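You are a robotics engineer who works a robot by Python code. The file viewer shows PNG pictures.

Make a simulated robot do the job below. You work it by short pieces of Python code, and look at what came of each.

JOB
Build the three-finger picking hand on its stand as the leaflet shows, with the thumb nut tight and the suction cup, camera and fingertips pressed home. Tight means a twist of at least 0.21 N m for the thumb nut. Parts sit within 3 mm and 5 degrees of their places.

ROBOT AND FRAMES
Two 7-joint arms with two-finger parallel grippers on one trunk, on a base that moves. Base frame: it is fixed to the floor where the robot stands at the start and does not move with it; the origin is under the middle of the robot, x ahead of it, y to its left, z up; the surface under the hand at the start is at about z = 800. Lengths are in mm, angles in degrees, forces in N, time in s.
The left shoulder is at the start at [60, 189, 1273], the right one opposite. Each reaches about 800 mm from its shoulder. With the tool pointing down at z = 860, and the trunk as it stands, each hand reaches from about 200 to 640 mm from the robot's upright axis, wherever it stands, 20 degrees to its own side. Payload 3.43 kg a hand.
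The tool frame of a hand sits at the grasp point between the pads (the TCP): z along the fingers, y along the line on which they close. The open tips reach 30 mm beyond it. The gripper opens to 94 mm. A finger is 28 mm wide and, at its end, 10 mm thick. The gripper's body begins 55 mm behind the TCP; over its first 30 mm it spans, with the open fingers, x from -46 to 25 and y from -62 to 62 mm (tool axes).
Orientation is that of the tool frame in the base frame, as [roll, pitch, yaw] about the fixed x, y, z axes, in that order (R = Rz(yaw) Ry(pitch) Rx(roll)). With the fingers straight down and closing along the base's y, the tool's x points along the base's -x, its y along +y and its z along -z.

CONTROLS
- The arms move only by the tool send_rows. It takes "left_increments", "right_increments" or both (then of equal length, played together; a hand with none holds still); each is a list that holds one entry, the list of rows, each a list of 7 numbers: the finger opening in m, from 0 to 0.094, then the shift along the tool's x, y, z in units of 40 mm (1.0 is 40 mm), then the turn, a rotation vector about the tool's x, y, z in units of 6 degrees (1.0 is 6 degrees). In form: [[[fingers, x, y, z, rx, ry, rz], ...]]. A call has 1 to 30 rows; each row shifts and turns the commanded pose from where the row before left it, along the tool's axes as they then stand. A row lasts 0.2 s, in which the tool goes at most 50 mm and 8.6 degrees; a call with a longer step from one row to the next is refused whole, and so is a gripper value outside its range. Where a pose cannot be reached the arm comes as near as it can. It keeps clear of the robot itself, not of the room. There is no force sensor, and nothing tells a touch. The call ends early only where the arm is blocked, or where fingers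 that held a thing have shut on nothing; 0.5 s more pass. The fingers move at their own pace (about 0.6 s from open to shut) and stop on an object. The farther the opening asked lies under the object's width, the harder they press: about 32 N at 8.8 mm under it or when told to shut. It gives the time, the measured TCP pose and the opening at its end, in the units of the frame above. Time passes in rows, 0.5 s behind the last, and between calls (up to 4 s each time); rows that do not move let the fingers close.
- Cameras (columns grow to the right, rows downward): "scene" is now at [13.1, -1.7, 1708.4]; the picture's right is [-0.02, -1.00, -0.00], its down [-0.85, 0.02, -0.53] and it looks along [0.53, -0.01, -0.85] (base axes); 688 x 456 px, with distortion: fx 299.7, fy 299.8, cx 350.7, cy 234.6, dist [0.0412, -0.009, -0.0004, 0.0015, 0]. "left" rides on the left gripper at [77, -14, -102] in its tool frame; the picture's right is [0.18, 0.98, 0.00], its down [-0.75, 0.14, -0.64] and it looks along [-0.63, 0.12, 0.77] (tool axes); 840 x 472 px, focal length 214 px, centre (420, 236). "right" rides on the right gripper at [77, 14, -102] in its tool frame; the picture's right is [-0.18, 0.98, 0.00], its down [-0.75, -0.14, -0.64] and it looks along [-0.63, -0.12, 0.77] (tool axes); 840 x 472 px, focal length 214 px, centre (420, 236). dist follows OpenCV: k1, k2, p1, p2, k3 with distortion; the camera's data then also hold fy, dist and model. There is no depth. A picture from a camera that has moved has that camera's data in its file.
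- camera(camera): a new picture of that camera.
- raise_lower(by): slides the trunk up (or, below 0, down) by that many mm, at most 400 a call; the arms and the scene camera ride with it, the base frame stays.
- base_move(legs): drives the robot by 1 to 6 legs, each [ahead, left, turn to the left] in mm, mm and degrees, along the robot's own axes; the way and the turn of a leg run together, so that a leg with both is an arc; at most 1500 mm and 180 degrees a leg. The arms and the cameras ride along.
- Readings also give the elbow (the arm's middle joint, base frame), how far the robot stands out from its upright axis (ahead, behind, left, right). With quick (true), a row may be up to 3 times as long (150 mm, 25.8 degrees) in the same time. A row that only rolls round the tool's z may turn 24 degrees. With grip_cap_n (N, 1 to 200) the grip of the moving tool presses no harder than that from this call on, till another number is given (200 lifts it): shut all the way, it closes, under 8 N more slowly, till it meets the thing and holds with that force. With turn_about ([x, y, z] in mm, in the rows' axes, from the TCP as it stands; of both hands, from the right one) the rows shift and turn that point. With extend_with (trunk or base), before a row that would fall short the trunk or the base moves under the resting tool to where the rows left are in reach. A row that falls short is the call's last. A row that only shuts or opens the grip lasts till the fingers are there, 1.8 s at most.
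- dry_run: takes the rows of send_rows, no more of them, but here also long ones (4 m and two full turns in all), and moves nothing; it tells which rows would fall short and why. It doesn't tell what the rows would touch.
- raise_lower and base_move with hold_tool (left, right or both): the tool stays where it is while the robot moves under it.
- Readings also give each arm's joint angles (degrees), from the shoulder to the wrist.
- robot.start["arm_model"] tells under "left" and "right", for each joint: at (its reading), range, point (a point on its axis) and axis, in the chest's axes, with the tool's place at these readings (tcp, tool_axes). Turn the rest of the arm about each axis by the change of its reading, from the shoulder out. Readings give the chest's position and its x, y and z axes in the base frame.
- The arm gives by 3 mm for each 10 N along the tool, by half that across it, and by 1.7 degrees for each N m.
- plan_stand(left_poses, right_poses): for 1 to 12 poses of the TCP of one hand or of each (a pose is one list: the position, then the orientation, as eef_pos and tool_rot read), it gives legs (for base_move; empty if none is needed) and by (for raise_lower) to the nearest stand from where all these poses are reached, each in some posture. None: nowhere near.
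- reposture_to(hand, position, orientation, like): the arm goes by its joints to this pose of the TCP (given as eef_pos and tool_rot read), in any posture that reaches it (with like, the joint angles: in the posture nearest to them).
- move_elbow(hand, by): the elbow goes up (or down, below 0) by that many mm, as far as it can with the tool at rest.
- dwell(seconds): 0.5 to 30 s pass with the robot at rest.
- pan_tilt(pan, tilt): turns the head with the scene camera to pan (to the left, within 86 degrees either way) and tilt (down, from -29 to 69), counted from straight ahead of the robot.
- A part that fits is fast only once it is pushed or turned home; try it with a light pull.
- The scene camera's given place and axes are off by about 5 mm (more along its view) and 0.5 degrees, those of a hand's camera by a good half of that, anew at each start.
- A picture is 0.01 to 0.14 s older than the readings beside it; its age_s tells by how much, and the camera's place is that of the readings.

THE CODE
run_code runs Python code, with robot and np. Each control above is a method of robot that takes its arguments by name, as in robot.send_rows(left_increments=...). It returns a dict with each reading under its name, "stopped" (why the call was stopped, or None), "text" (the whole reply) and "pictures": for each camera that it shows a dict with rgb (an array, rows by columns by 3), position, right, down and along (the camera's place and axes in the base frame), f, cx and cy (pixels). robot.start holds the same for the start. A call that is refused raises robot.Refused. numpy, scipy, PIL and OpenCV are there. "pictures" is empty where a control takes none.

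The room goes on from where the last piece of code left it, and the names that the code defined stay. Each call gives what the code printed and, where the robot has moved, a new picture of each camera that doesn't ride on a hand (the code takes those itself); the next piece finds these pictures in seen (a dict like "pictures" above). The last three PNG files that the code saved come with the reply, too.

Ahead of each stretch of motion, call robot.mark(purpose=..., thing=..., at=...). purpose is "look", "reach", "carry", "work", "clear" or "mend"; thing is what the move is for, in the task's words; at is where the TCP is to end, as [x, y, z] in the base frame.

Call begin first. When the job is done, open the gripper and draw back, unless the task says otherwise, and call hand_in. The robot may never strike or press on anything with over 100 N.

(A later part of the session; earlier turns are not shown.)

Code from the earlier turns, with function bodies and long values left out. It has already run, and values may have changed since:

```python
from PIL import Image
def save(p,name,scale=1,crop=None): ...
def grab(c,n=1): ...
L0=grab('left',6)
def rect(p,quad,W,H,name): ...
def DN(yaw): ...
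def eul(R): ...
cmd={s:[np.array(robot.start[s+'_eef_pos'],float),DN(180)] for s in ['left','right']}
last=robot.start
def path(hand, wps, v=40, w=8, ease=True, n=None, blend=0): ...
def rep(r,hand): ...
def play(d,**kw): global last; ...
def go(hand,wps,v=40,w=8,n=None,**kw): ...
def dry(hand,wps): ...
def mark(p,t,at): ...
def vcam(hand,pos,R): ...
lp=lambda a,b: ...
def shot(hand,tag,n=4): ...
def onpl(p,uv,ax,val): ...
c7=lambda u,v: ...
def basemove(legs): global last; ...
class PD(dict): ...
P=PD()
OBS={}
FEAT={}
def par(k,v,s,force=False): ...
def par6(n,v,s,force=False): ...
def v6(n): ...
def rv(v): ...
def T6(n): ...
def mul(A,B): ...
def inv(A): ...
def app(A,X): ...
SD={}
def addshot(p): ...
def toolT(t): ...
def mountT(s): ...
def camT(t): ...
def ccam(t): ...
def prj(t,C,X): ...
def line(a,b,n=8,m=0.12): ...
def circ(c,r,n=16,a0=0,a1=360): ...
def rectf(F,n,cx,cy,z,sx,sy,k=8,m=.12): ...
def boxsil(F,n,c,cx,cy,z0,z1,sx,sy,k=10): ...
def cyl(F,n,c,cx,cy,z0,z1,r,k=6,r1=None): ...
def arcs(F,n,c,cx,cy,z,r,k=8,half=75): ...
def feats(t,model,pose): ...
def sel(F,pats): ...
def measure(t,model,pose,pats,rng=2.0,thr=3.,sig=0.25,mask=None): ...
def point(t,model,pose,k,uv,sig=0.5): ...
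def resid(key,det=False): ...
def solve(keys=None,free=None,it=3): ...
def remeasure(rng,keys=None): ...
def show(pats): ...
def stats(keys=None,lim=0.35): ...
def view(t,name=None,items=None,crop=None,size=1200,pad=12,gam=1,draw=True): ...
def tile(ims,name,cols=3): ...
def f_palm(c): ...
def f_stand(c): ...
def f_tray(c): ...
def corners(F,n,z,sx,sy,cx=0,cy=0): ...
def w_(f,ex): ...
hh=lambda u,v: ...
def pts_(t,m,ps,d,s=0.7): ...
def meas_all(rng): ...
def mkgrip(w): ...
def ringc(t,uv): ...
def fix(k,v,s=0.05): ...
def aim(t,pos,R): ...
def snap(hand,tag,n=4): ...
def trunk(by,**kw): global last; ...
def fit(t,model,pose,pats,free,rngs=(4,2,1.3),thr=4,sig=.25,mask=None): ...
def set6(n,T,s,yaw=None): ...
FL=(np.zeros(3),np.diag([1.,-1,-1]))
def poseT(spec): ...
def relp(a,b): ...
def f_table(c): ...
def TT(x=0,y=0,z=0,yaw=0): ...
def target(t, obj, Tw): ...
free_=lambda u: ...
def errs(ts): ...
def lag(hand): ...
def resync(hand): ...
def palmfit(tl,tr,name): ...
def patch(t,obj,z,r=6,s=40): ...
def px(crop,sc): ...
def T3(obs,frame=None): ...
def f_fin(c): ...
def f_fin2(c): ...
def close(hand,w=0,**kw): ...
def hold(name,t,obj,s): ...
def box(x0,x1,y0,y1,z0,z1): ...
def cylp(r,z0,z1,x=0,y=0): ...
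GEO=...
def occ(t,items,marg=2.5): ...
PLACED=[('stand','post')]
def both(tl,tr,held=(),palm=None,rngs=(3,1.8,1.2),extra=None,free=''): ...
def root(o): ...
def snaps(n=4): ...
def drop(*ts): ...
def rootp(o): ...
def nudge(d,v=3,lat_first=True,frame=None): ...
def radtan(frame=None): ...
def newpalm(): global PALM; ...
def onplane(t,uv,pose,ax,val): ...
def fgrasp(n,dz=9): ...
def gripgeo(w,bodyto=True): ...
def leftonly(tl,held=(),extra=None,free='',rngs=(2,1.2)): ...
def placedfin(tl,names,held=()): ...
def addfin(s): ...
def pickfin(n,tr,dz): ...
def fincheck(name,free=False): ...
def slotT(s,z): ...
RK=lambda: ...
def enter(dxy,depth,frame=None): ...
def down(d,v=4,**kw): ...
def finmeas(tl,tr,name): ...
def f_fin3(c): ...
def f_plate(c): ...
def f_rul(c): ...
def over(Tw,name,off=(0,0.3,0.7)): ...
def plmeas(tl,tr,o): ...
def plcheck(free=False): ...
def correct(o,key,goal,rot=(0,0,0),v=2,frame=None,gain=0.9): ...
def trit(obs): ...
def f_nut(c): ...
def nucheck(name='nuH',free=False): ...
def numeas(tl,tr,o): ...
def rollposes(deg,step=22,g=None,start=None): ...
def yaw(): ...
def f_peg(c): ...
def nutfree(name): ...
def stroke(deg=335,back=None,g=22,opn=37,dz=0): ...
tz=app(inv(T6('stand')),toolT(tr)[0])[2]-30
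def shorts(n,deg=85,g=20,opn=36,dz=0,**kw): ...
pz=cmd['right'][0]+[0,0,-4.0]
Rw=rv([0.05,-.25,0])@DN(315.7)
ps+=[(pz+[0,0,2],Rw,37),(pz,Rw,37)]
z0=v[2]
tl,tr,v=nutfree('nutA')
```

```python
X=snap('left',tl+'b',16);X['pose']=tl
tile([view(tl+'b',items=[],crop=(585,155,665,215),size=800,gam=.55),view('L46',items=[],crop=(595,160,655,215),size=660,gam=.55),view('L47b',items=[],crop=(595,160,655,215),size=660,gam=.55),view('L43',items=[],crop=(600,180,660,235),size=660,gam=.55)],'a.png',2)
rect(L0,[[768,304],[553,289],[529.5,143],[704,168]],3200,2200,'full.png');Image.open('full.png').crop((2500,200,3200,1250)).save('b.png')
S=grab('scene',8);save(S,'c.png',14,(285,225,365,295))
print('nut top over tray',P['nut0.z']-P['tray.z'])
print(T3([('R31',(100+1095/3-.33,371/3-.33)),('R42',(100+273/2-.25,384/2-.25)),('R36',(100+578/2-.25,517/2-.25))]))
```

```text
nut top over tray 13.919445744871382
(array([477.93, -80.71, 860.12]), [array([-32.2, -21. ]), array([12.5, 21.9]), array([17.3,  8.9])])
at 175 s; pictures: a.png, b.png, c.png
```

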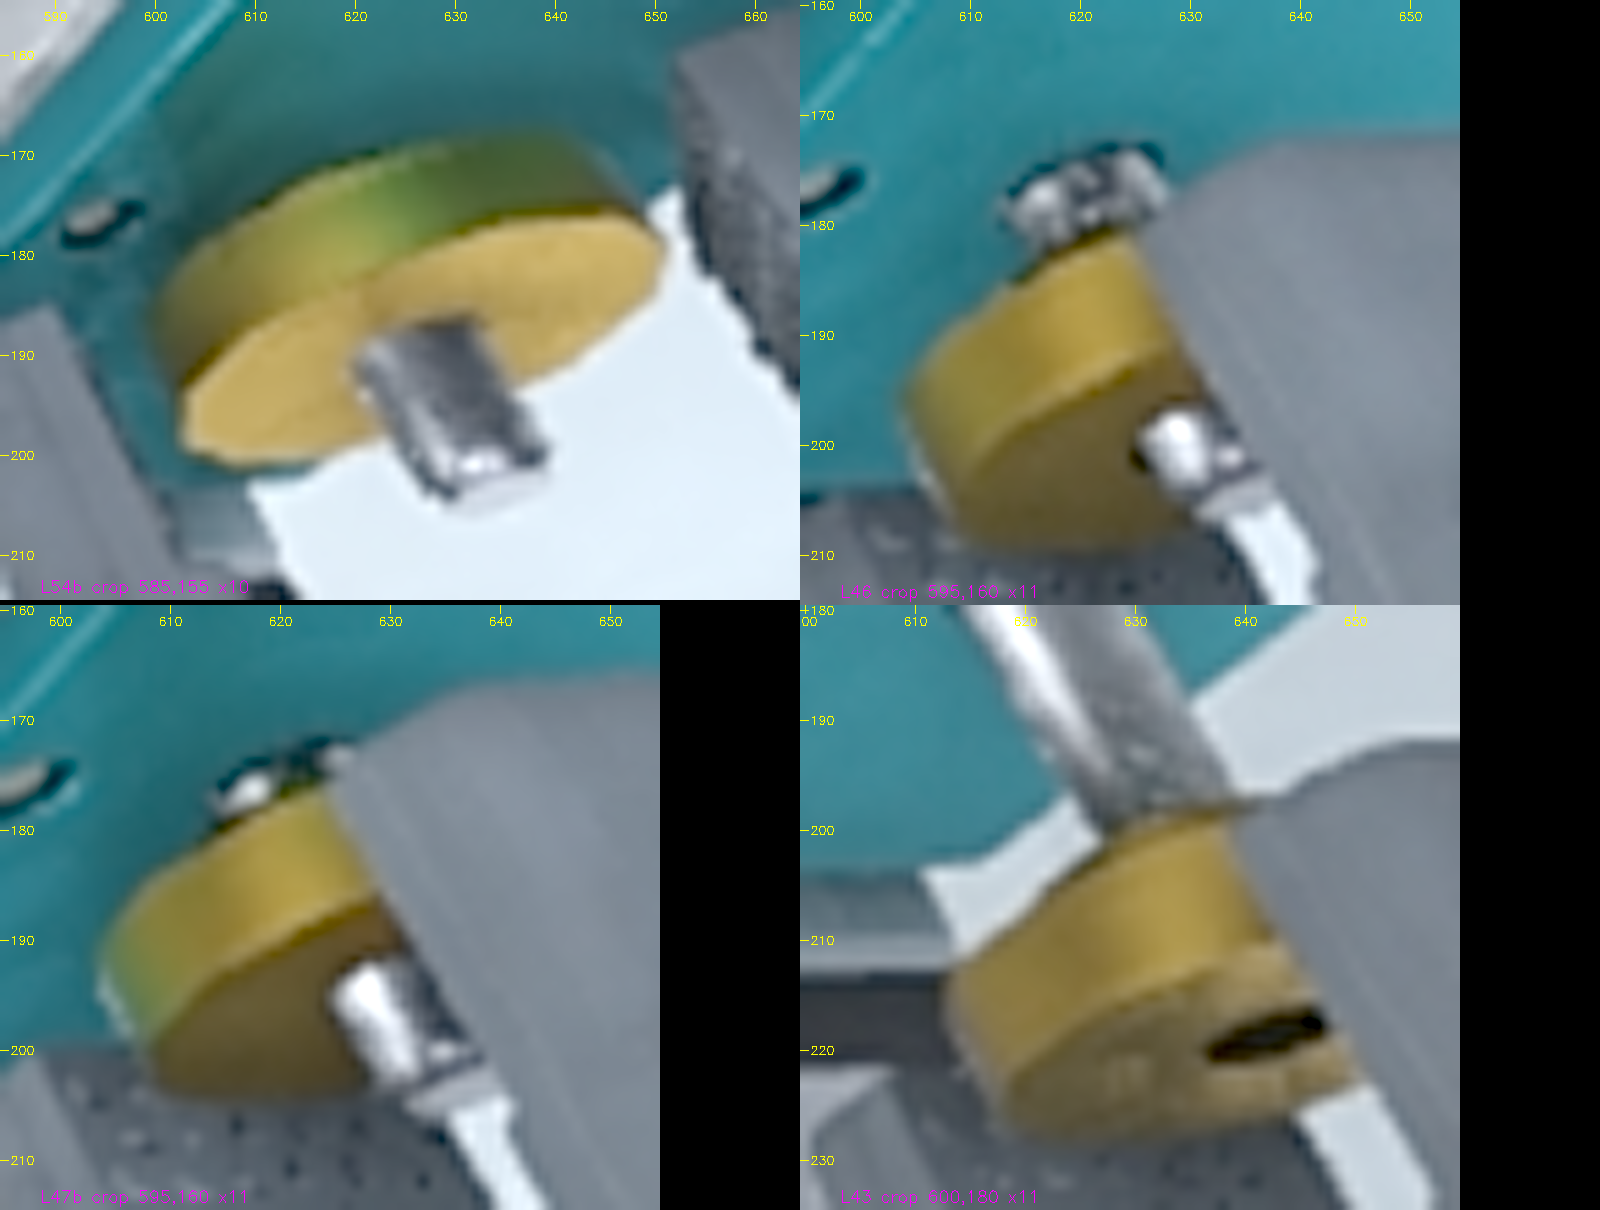

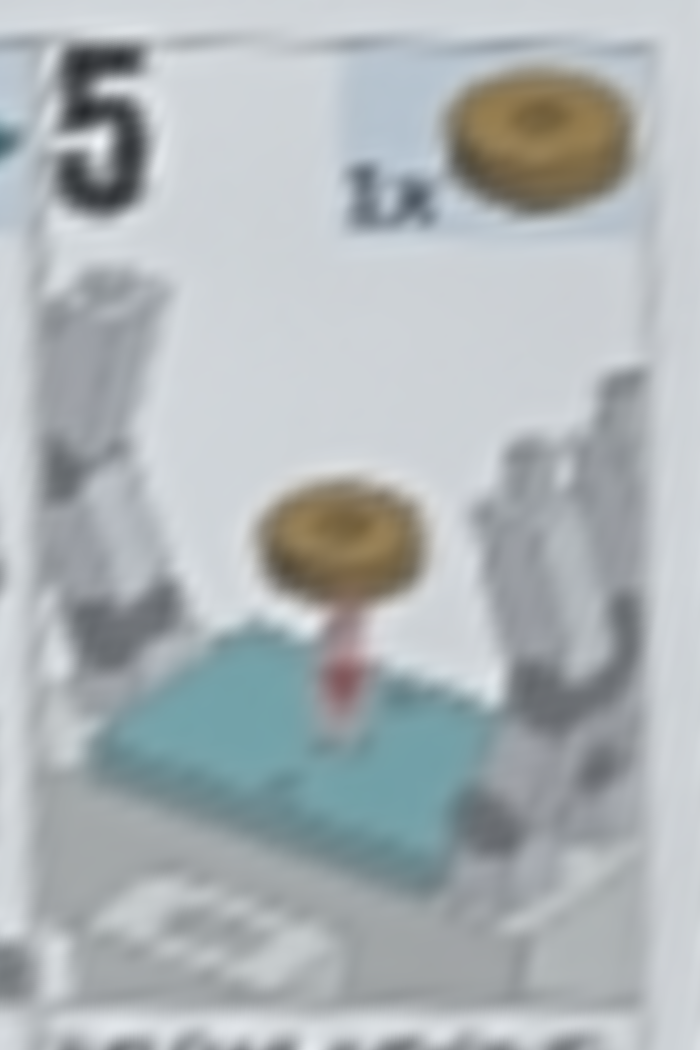

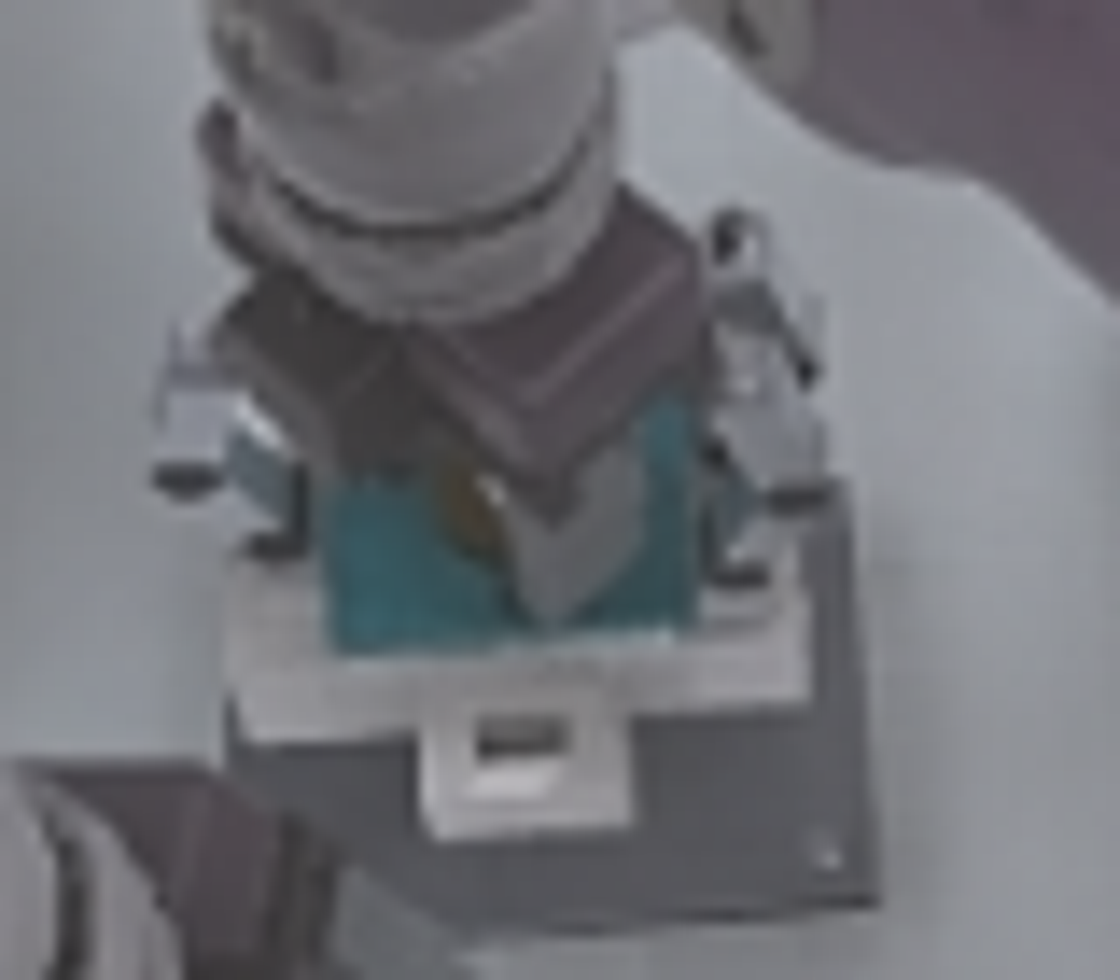

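```python
drop(tl,tr);NZ=v[2];NY=v[5]
close('right',0);tl,tr,v=nutfree('nutA');drop(tl,tr);print(last['right_joint angles'])
p,R=cmd['right'];play({'right':[(p,R@rv([0,0,a]),0) for a in(1.5,3)]});print(last['right_joint angles'])
tl,tr,v=nutfree('nutA')
```

```text
right t 175.1 pos [439.1 205.7 938.9] rot [-179.8, 0.0, -44.3] w 28.7 | read-cmd [ 0.73 -0.86 -0.54] [0.09 0.11 0.  ] stopped None
L55/palm 0.34 L55/stand 0.08 L55/table 0.22 R55/palm 0.37 R55/stand 0.13 R55/tray 0.33 L55/nut 0.26 R55/nut 0.25 R55/plate 0.32 L55/plate 0.21
palm_7 in stand [-0.45  0.33 88.96  0.06  0.06 -0.41] +- [0.08 0.09 0.07 0.03 0.03 0.07]
R55 [ 0.64 -0.25  0.27  0.12  0.04 -0.1 ] fit-read [ 0.24 -0.07  0.17] fit-cmd [ 0.97 -0.92 -0.37] [ 0.15  0.21 -0.05]
nutA in stand [  0.36   0.12 110.82   0.1    0.02  64.2 ] +- [0.07 0.09 0.08 0.2  0.22 1.18]
TCP in stand [  0.7   -0.43 132.75]
[-36.2, 53.8, 28.8, 67.3, 0.0, 29.9, -99.4]
right t 175.8 pos [439.  205.8 938.9] rot [-179.9, -0.1, -46.6] w 28.7 | read-cmd [ 0.63 -0.76 -0.54] [-0.06  0.11  0.7 ] stopped None
[-36.2, 53.9, 28.7, 67.2, -0.1, 30.0, -97.0]
L56/palm 0.39 L56/stand 0.10 L56/table 0.23 R56/palm 0.39 R56/stand 0.12 R56/tray 0.18 L56/nut 0.28 R56/nut 0.23 R56/plate 0.40 L56/plate 0.23
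palm_7 in stand [-0.24  0.36 88.93  0.07  0.05 -0.3 ] +- [0.08 0.09 0.07 0.03 0.03 0.07]
R56 [-0.57  0.42  0.63  0.05  0.1   0.01] fit-read [0.22 0.06 0.2 ] fit-cmd [ 0.85 -0.7  -0.33] [0.05 0.22 0.69]
nutA in stand [  0.39   0.25 110.88   0.18   0.06  63.21] +- [0.08 0.09 0.08 0.2  0.22 1.15]
TCP in stand [  0.6   -0.2  132.79]
at 176 s; pictures: scene
```

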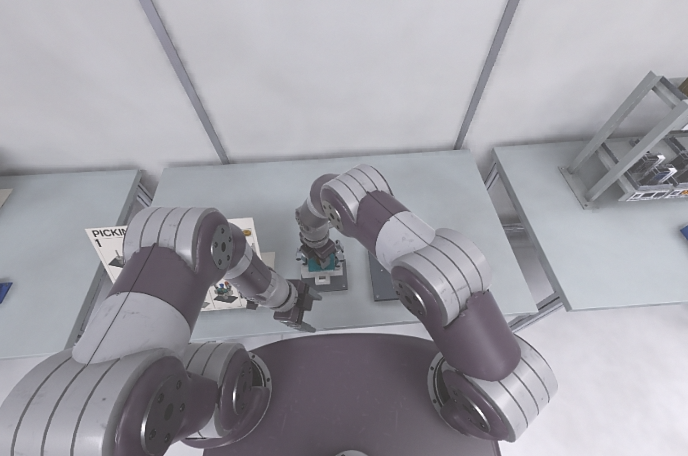

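```python
drop(tl,tr)
p,R=cmd['right'];play({'right':[(p,R@rv([0,0,a]),0) for a in(2.5,5)]});print(last['right_joint angles'])
tl,tr,v=nutfree('nutA')
tile([view(t,items=[],crop=(590,160,660,210),size=560,gam=.55) for t in('L55','L56',tl)],'a.png')
```

```text
right t 176.4 pos [438.7 207.3 938.6] rot [180.0, -0.1, -51.5] w 29.0 | read-cmd [ 0.33  0.74 -0.84] [-0.13  0.19  0.8 ] stopped None
[-36.3, 54.0, 28.7, 67.1, -0.1, 30.1, -91.9]
L57/palm 0.34 L57/stand 0.10 L57/table 0.22 R57/palm 0.29 R57/stand 0.10 L57/nut 0.30 R57/nut 0.20 R57/plate 0.48 L57/plate 0.35
palm_7 in stand [-0.34  0.43 88.96  0.07  0.06 -0.3 ] +- [0.08 0.09 0.07 0.03 0.03 0.07]
R57 [-0.13 -0.87  0.81  0.01 -0.    0.07] fit-read [-0.04 -1.02  0.67] fit-cmd [ 0.29 -0.28 -0.16] [-0.05  0.18  0.79]
nutA in stand [  0.21   0.3  110.99   0.13   0.01  62.7 ] +- [0.08 0.09 0.08 0.2  0.23 1.18]
TCP in stand [  0.06   0.25 132.96]
at 176 s; pictures: scene, a.png
```

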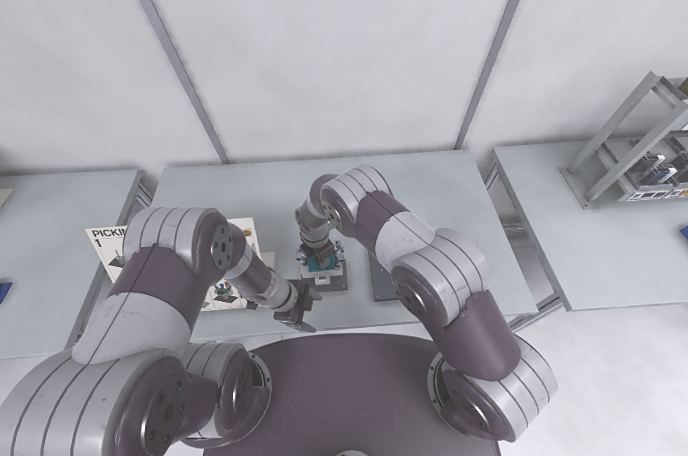

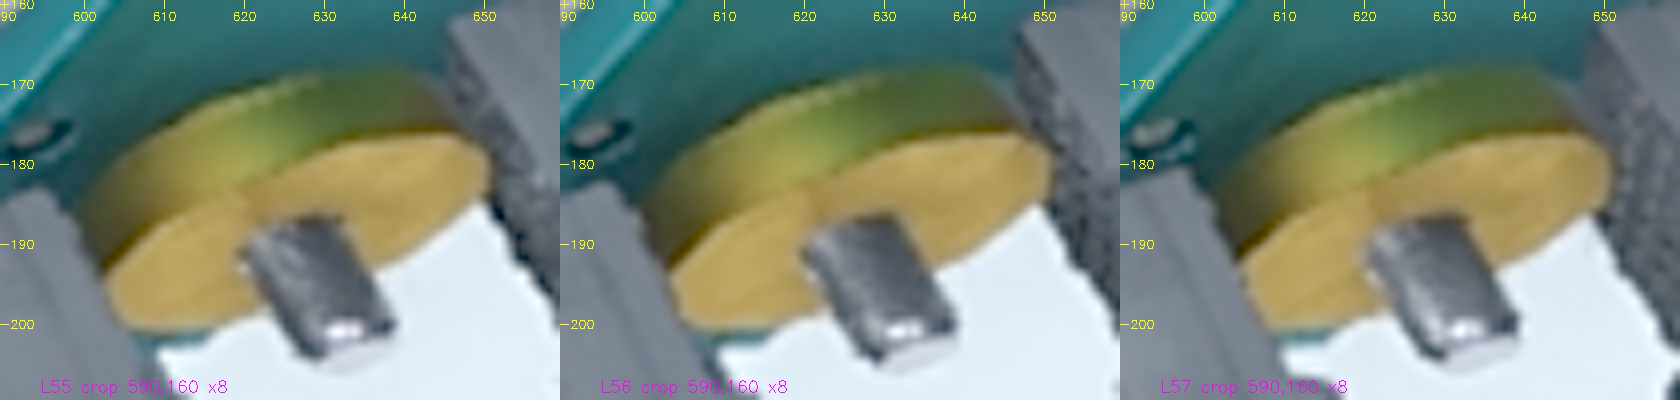

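```python
drop(tl,tr);GEO['nut']=[cylp(15.2,-9,0),cylp(9,-14,-9)];PLACED.append(('nutA','nut'))
for k,v_,s in [('lr',16.5,2),('h',40,2),('sr',8,1.5),('b1',12,2),('z1',-21,3),('b2',13,2),('z2',-13,3)]: par('cu.'+k,v_,s)
def f_cup(c):
    g=lambda k:P['cu.'+k];F={};arcs(F,'lip',c,0,0,0,g('lr'),10,88);arcs(F,'_sb',c,0,0,-g('h'),g('sr'),8,75);cyl(F,'_ss',c,0,0,-g('h')+1,-g('h')+9,g('sr'),4)
    arcs(F,'_b1',c,0,0,g('z1'),g('b1'),8,80);arcs(F,'_b2',c,0,0,g('z2'),g('b2'),8,80);return F
FEAT['cup']=f_cup;par6('cup0',[456.07,-183.06,855.7,0,0,0],[3,3,3,.05,.05,0],True)
for rg in(3,1.5):
    for t in('R0','R3','L0','R13','R31','R36b'): measure(t,'cup','cup0','lip*'+(' _sbN _ss*' if t in('R13','R36b') else ''),rg,4,.3)
    solve([k for k in OBS if k[1]=='cup'],'cup0.* cu.*')
show('cup0.* cu.*')
for k,v_,s in [('W',20,3),('L',38,3),('H',24,3),('tl',10,5)]: par('ca.'+k,v_,s)
def f_cam(c):
    g=lambda k:P['ca.'+k];F={};boxsil(F,'s',c,0,0,-g('H'),0,g('W'),g('L'),6)
    cs=[(x*g('W')/2,y*g('L')/2) for x in(-1,1) for y in(-1,1)];an=[np.cross([-c[0],-c[1],0],[x-c[0],y-c[1],0])[2]/np.hypot(x-c[0],y-c[1]) for x,y in cs]
    for n,i in(('va',np.argmin(an)),('vb',np.argmax(an))): F[n]=line([*cs[i],-g('H')],[*cs[i],0],5,.15)
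    rectf(F,'_ten',0,0,-g('H')-g('tl'),9.6,19.6,4,.15);return F
FEAT['cam']=f_cam;par6('cam0',[521.8,-178.9,839.5,0,0,3.4],[3,3,3,.2,.2,2],True)
TIP={}
X,r=T3([('R0',hh(878,157)),('R3',hh(733,177)),('L0',hh(528,243)),('R36',(279,168))]);print(X,r);TIP['t3']=X
X,r=T3([('R0',hh(917,221)),('R3',hh(782,238)),('L0',hh(571,306)),('R13',hh(503,185))]);print(X,r);TIP['t2']=X
TIP['t1']=np.array([460.7,-8,836])
tile([view(t,items=[('cup','cup0','* _*')],size=600,gam=.6) for t in('R13','R31','R36b')],'a.png')
tile([view(t,items=[('cam','cam0','* _s*')],size=600,gam=.4) for t in('R13','R31','R26')],'b.png')
tile([view('R42',items=[],crop=(170,80,260,150),size=600,gam=.6),view('L17',items=[],crop=(500,208,535,243),size=500,gam=.7),view('R13',items=[],crop=(150,0,220,50),size=600,gam=.6)],'c.png')
```

```text
cup0.x=456.67(0.04)  cup0.y=-182.95(0.08)  cup0.z=856.60(0.09)  cup0.rx=0.00(0.05)  cup0.ry=0.01(0.05)  cup0.rz=0.00(-1.00)
cu.lr=16.00(0.03)  cu.h=40.68(0.18)  cu.sr=7.88(0.07)  cu.b1=12.00(2.00)  cu.z1=-21.00(3.00)  cu.b2=13.00(2.00)  cu.z2=-13.00(3.00)
[ 393.54 -152.67  836.97] [array([-0.1, -0.4]), array([-0.4, -0.4]), array([-0.1,  0.5]), array([1.8, 0.4])]
[ 446.3  -124.01  837.94] [array([ 0. , -0.4]), array([-0.4, -0.2]), array([0.4, 0.5]), array([0.1, 0.3])]
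at 176 s; pictures: a.png, b.png, c.png
```

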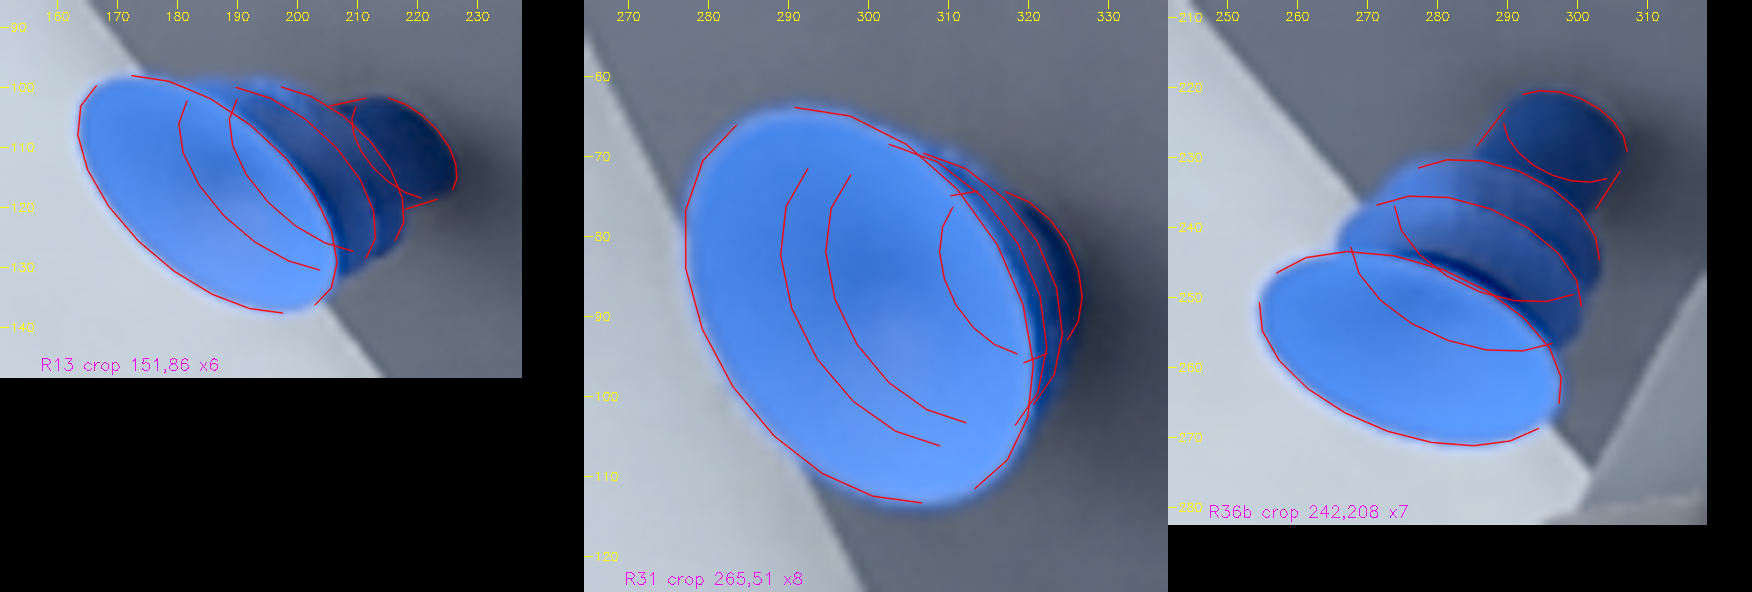

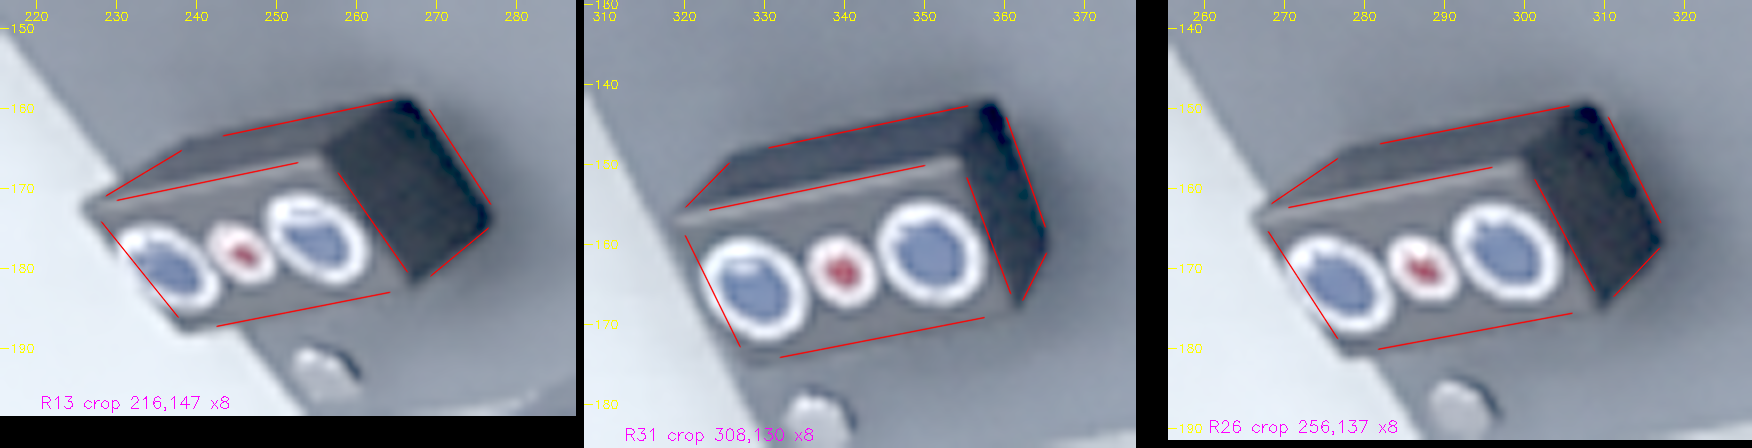

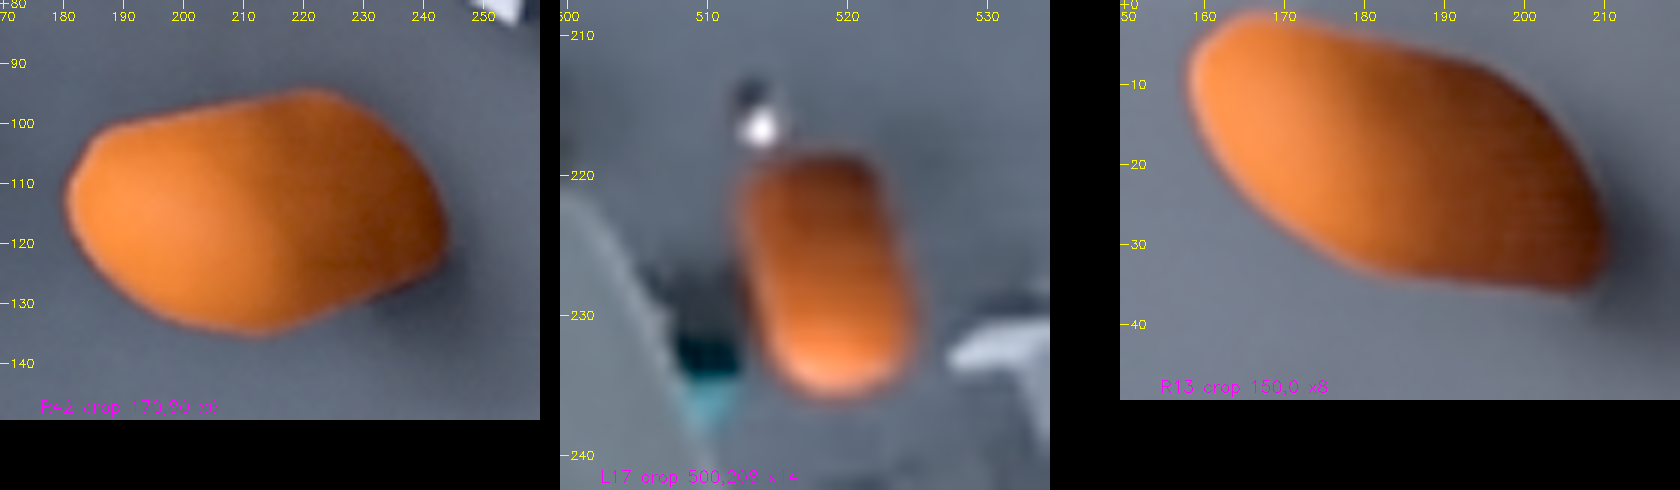

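```python
c0=cmd['right'][0].copy();R=cmd['right'][1]
mark('clear','thumb nut',c0+[0,0,100])
close('right',44)
GC=(T6('cup0')[0]+[0,0,16],DN(183.4));p,Rg=aim('R36',*GC)
mark('reach','suction cup',p+[0,0,30])
go('right',[(c0+[0,0,22],R,44,14),(c0+[0,0,95],DN(288),44),(c0+[0,-45,108],DN(272),44),(p+[0,30,100],DN(192),44),(p+[0,0,30],Rg,44,22)],v=38,w=8.5)
tl,tr=snaps();newpalm();placedfin(tl,['fA','fB','fT'])
def trayfit(tr,model,obj,pats,free=''):
    for rg in (3,1.5): measure(tr,model,obj,pats,rg,3,.25,occ(tr,[]));measure(tr,'tray','tray','plL plF plB plR',rg,4,.3,occ(tr,[]));solve([k for k in OBS if k[0]==tr],'s%s.* %s'%(tr,free))
    stats([k for k in OBS if k[0]==tr]);errs([tr])
trayfit(tr,'cup','cup0','lip*')
view(tr,'a.png',crop=(200,0,840,330),size=1400);view(tl,'b.png',crop=(530,80,840,320),size=1000,draw=False);
```

```text
right t 176.9 pos [438.5 206.9 938.7] rot [179.9, -0.1, -52.1] w 43.8 | read-cmd [ 0.13  0.34 -0.74] [-0.19  0.27  0.2 ] stopped None
right t 182.3 pos [ 456.7 -183.7  901.3] rot [179.8, 0.2, -176.5] w 43.8 | read-cmd [ 0.16  0.07 -1.63] [ 0.28  0.05 -0.05] stopped None
palm_8 in stand [-0.19  0.18 88.98  0.07  0.06 -0.13] +- [0.14 0.21 0.09 0.03 0.03 0.09]
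fA in palm_8 [-15.14 -50.01   0.4   -0.29  -2.27 -89.91] +- [0.27 0.34 0.25 0.46 0.65 0.37]
 peg [-14.89 -53.23 179.38]
fB in palm_8 [ 14.88 -50.15   0.24  -0.57  -2.01 -89.99] +- [0.29 0.3  0.27 0.58 0.65 0.41]
 peg [ 15.55 -53.84 179.18]
fT in palm_8 [-0.2  49.8   0.57  0.18 -2.56 89.88] +- [0.21 0.13 0.19 0.2  0.11 0.16]
 peg [  0.09  52.72 179.69]
('R58', 'cup', 'cup0') rms 0.37 {}
('R58', 'tray', 'tray') rms 0.08 {}
R58 [-0.03  0.35  0.35 -0.01 -0.07 -0.03] fit-read [-0.66 -0.06 -0.21] fit-cmd [-0.5   0.   -1.83] [ 0.28 -0.05 -0.08]
at 182 s; pictures: scene, a.png, b.png
```

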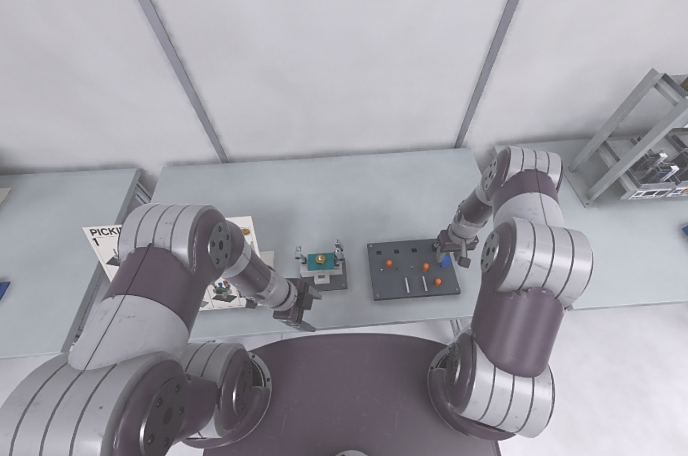

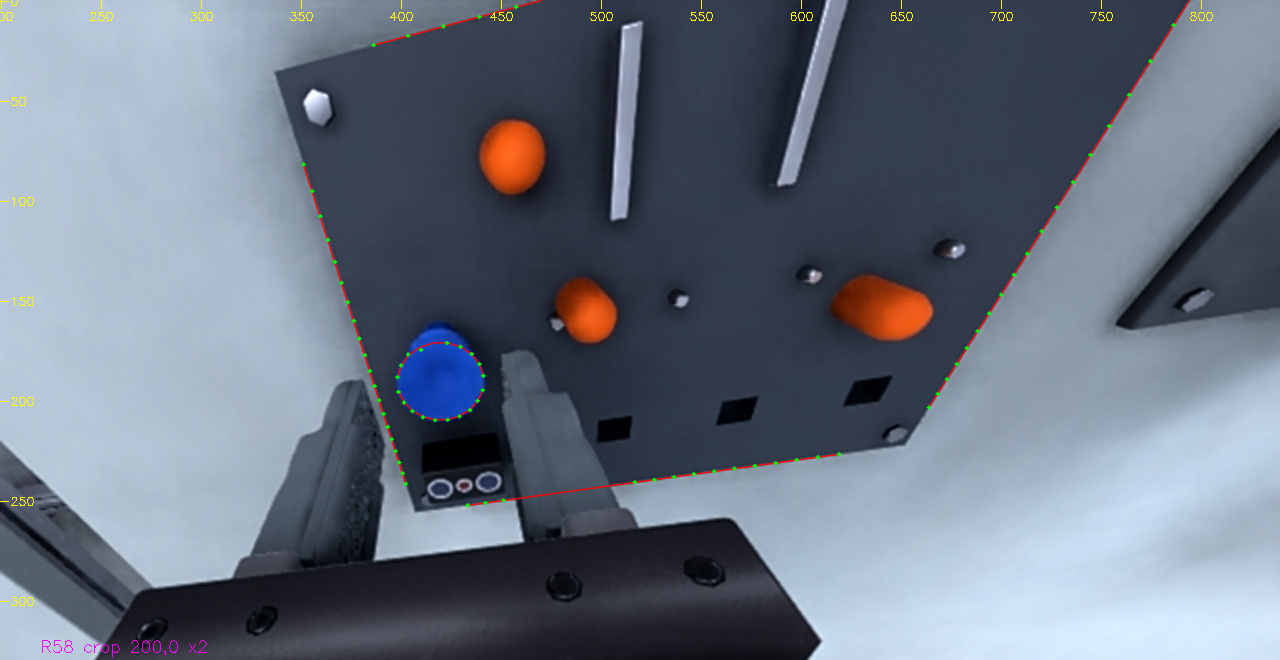

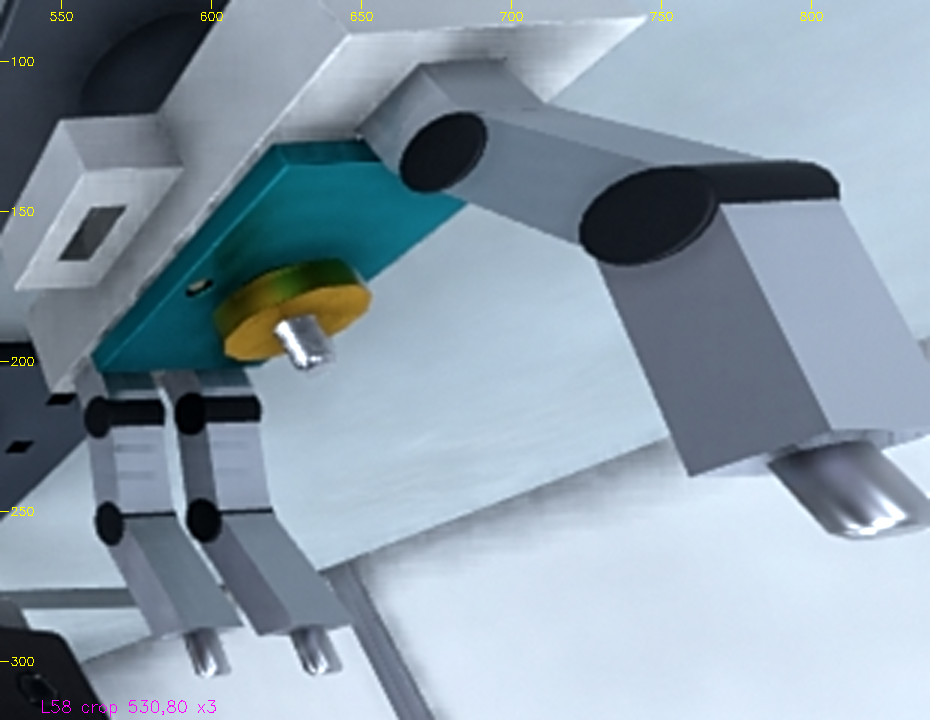

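```python
import inspect
view('R58','a.png',[('cup','cup0','*')],crop=(0,0,840,472),size=1700)
view('L58','b.png',[],crop=(420,0,840,472),size=1400)
```

```text
at 182 s; pictures: a.png, b.png
```

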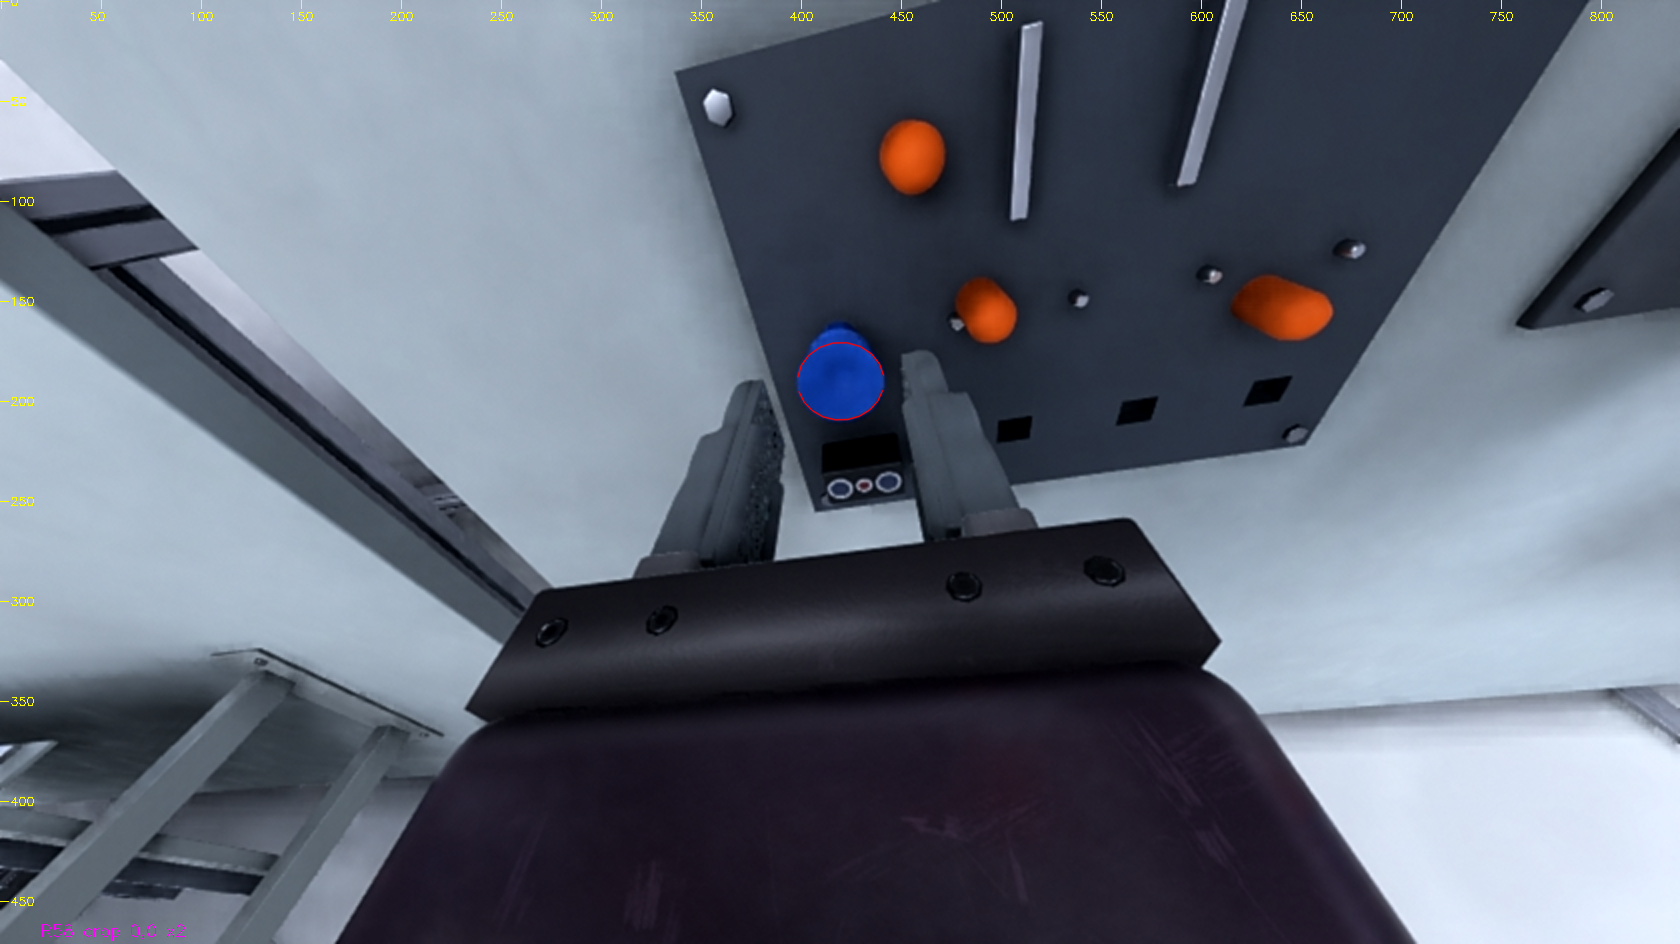

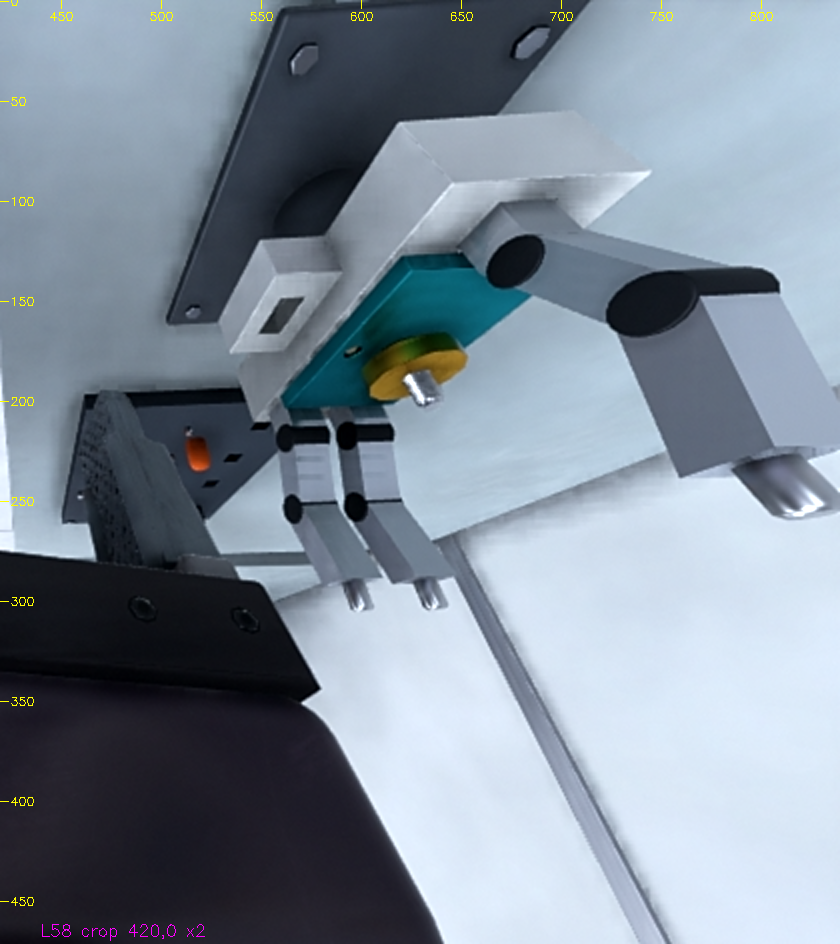

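```python
show('cu.* ca.* pg.*')
ks=[k for k in OBS if k[1]=='cup'];print(ks)
print(list(SD.keys()))
ims=[]
for t in ['R0','R3','R13','R26','R31','R42']:
    try: ims.append(view(t,None,[('cup','cup0','* _*')],size=500,draw=False,gam=.7))
    except Exception as e: print(t,e)
tile(ims,'a.png') if 'name' not in '' else None
```

```text
cu.lr=16.00(0.03)  cu.h=40.68(0.18)  cu.sr=7.88(0.07)  cu.b1=12.00(2.00)  cu.z1=-21.00(3.00)  cu.b2=13.00(2.00)  cu.z2=-13.00(3.00)
ca.W=20.00(-1.00)  ca.L=38.00(-1.00)  ca.H=24.00(-1.00)  ca.tl=10.00(-1.00)
pg.r=3.95(0.03)  pg.h=11.81(0.09)  pg.c=1.00(0.07)
[('R0', 'cup', 'cup0'), ('R3', 'cup', 'cup0'), ('L0', 'cup', 'cup0'), ('R13', 'cup', 'cup0'), ('R31', 'cup', 'cup0'), ('R36b', 'cup', 'cup0'), ('R58', 'cup', 'cup0')]
['L0', 'R0', 'L1', 'L2', 'R1', 'L3', 'L4', 'R2', 'L5', 'L6', 'L7', 'R3', 'L8', 'R4', 'L9', 'R5', 'L10', 'R6', 'L11', 'R7', 'L12', 'R8', 'L13', 'R9', 'L13b', 'L14', 'R10', 'L15', 'R11', 'L16', 'R12', 'L17', 'R13', 'R14', 'L18', 'R15', 'L19', 'L21', 'R21', 'L22', 'R22', 'L23', 'R23', 'L24', 'R24', 'L25', 'R25', 'L26', 'R26', 'L27', 'R27', 'L28', 'R28', 'L29', 'R29', 'L30', 'R30', 'L31', 'R31', 'L32', 'R32', 'L33', 'R33', 'L34', 'R34', 'L35', 'R35', 'L36', 'R36', 'R36b', 'L37', 'R37', 'L38', 'R38', 'L39', 'R39', 'L40', 'R40', 'L41', 'R41', 'L42', 'R42', 'L43', 'R43', 'L44', 'R44', 'L45', 'R45', 'L46', 'R46', 'L47', 'R47', 'R47b', 'L47b', 'L48', 'R48', 'L49', 'R49', 'L50', 'R50', 'L51', 'R51', 'L52', 'R52', 'L53', 'R53', 'L54', 'R54', 'L54b', 'L55', 'R55', 'L56', 'R56', 'L57', 'R57', 'L58', 'R58']
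at 182 s; pictures: a.png
```

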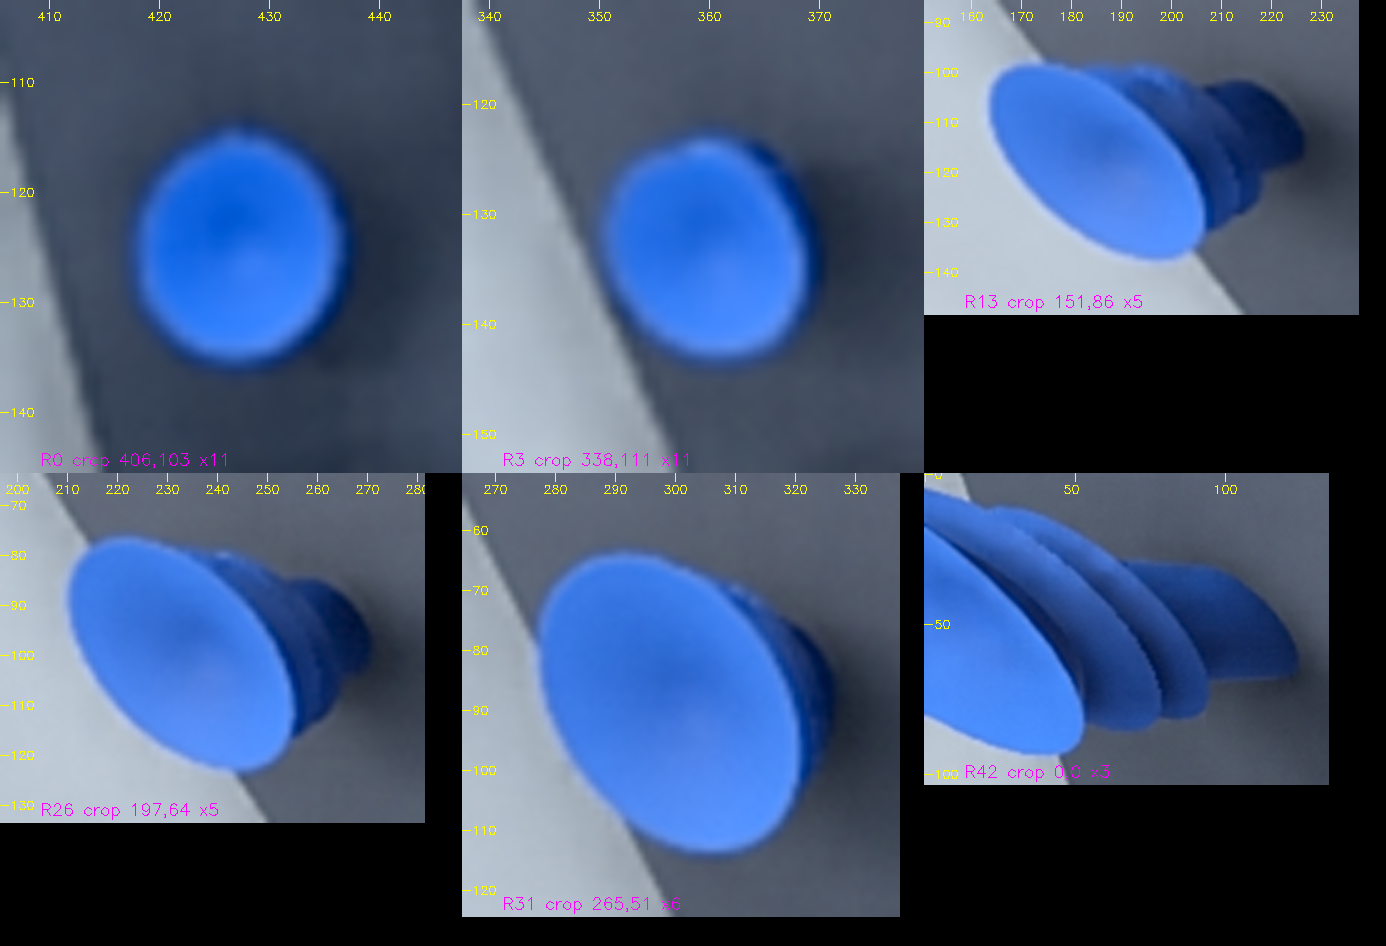

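```python
p,R=aim('R58',*GC);print(p,eul(R))
mark('reach','suction cup',p)
ps=path('right',[(p,R,44)],v=12);ps+=[(p,R,44),(p,R,0)];play({'right':ps})
tl,tr=snaps()
set6('cuH',mul(inv(mul(toolT(tr),FL)),T6('cup0')),[1.5,1.5,1.5,2,2,-1]);show('cuH.*')
print(last['right_gripper'] if 'right_gripper' in last else [k for k in last])
view(tr,'a.png',[('cup','cuH@'+tr,'* _*')],crop=(340,120,500,260))
```

```text
[ 457.16 -182.96  874.44] [-179.72   -0.07 -176.52]
right t 183.8 pos [ 456.5 -182.3  874.9] rot [-179.9, -0.4, -176.5] w 30.2 | read-cmd [-0.66  0.66  0.46] [0.16 0.34 0.02] stopped None
cuH.x=-0.13(-1.00)  cuH.y=0.72(-1.00)  cuH.z=-18.35(-1.00)  cuH.rx=-0.11(-1.00)  cuH.ry=0.38(-1.00)  cuH.rz=176.51(-1.00)
['stopped', 'text', 't', 'left_eef_pos', 'left_tool_rot', 'left_gripper_width', 'left_joint angles', 'left_elbow', 'right_eef_pos', 'right_tool_rot', 'right_gripper_width', 'right_joint angles', 'right_elbow', "right joints allow a turn about the tool's z of", 'trunk travel left (down, up)', 'robot x, y, heading', 'stands out', 'chest position', 'chest axes', 'head pan, tilt', 'pictures']
at 184 s; pictures: scene, a.png
```

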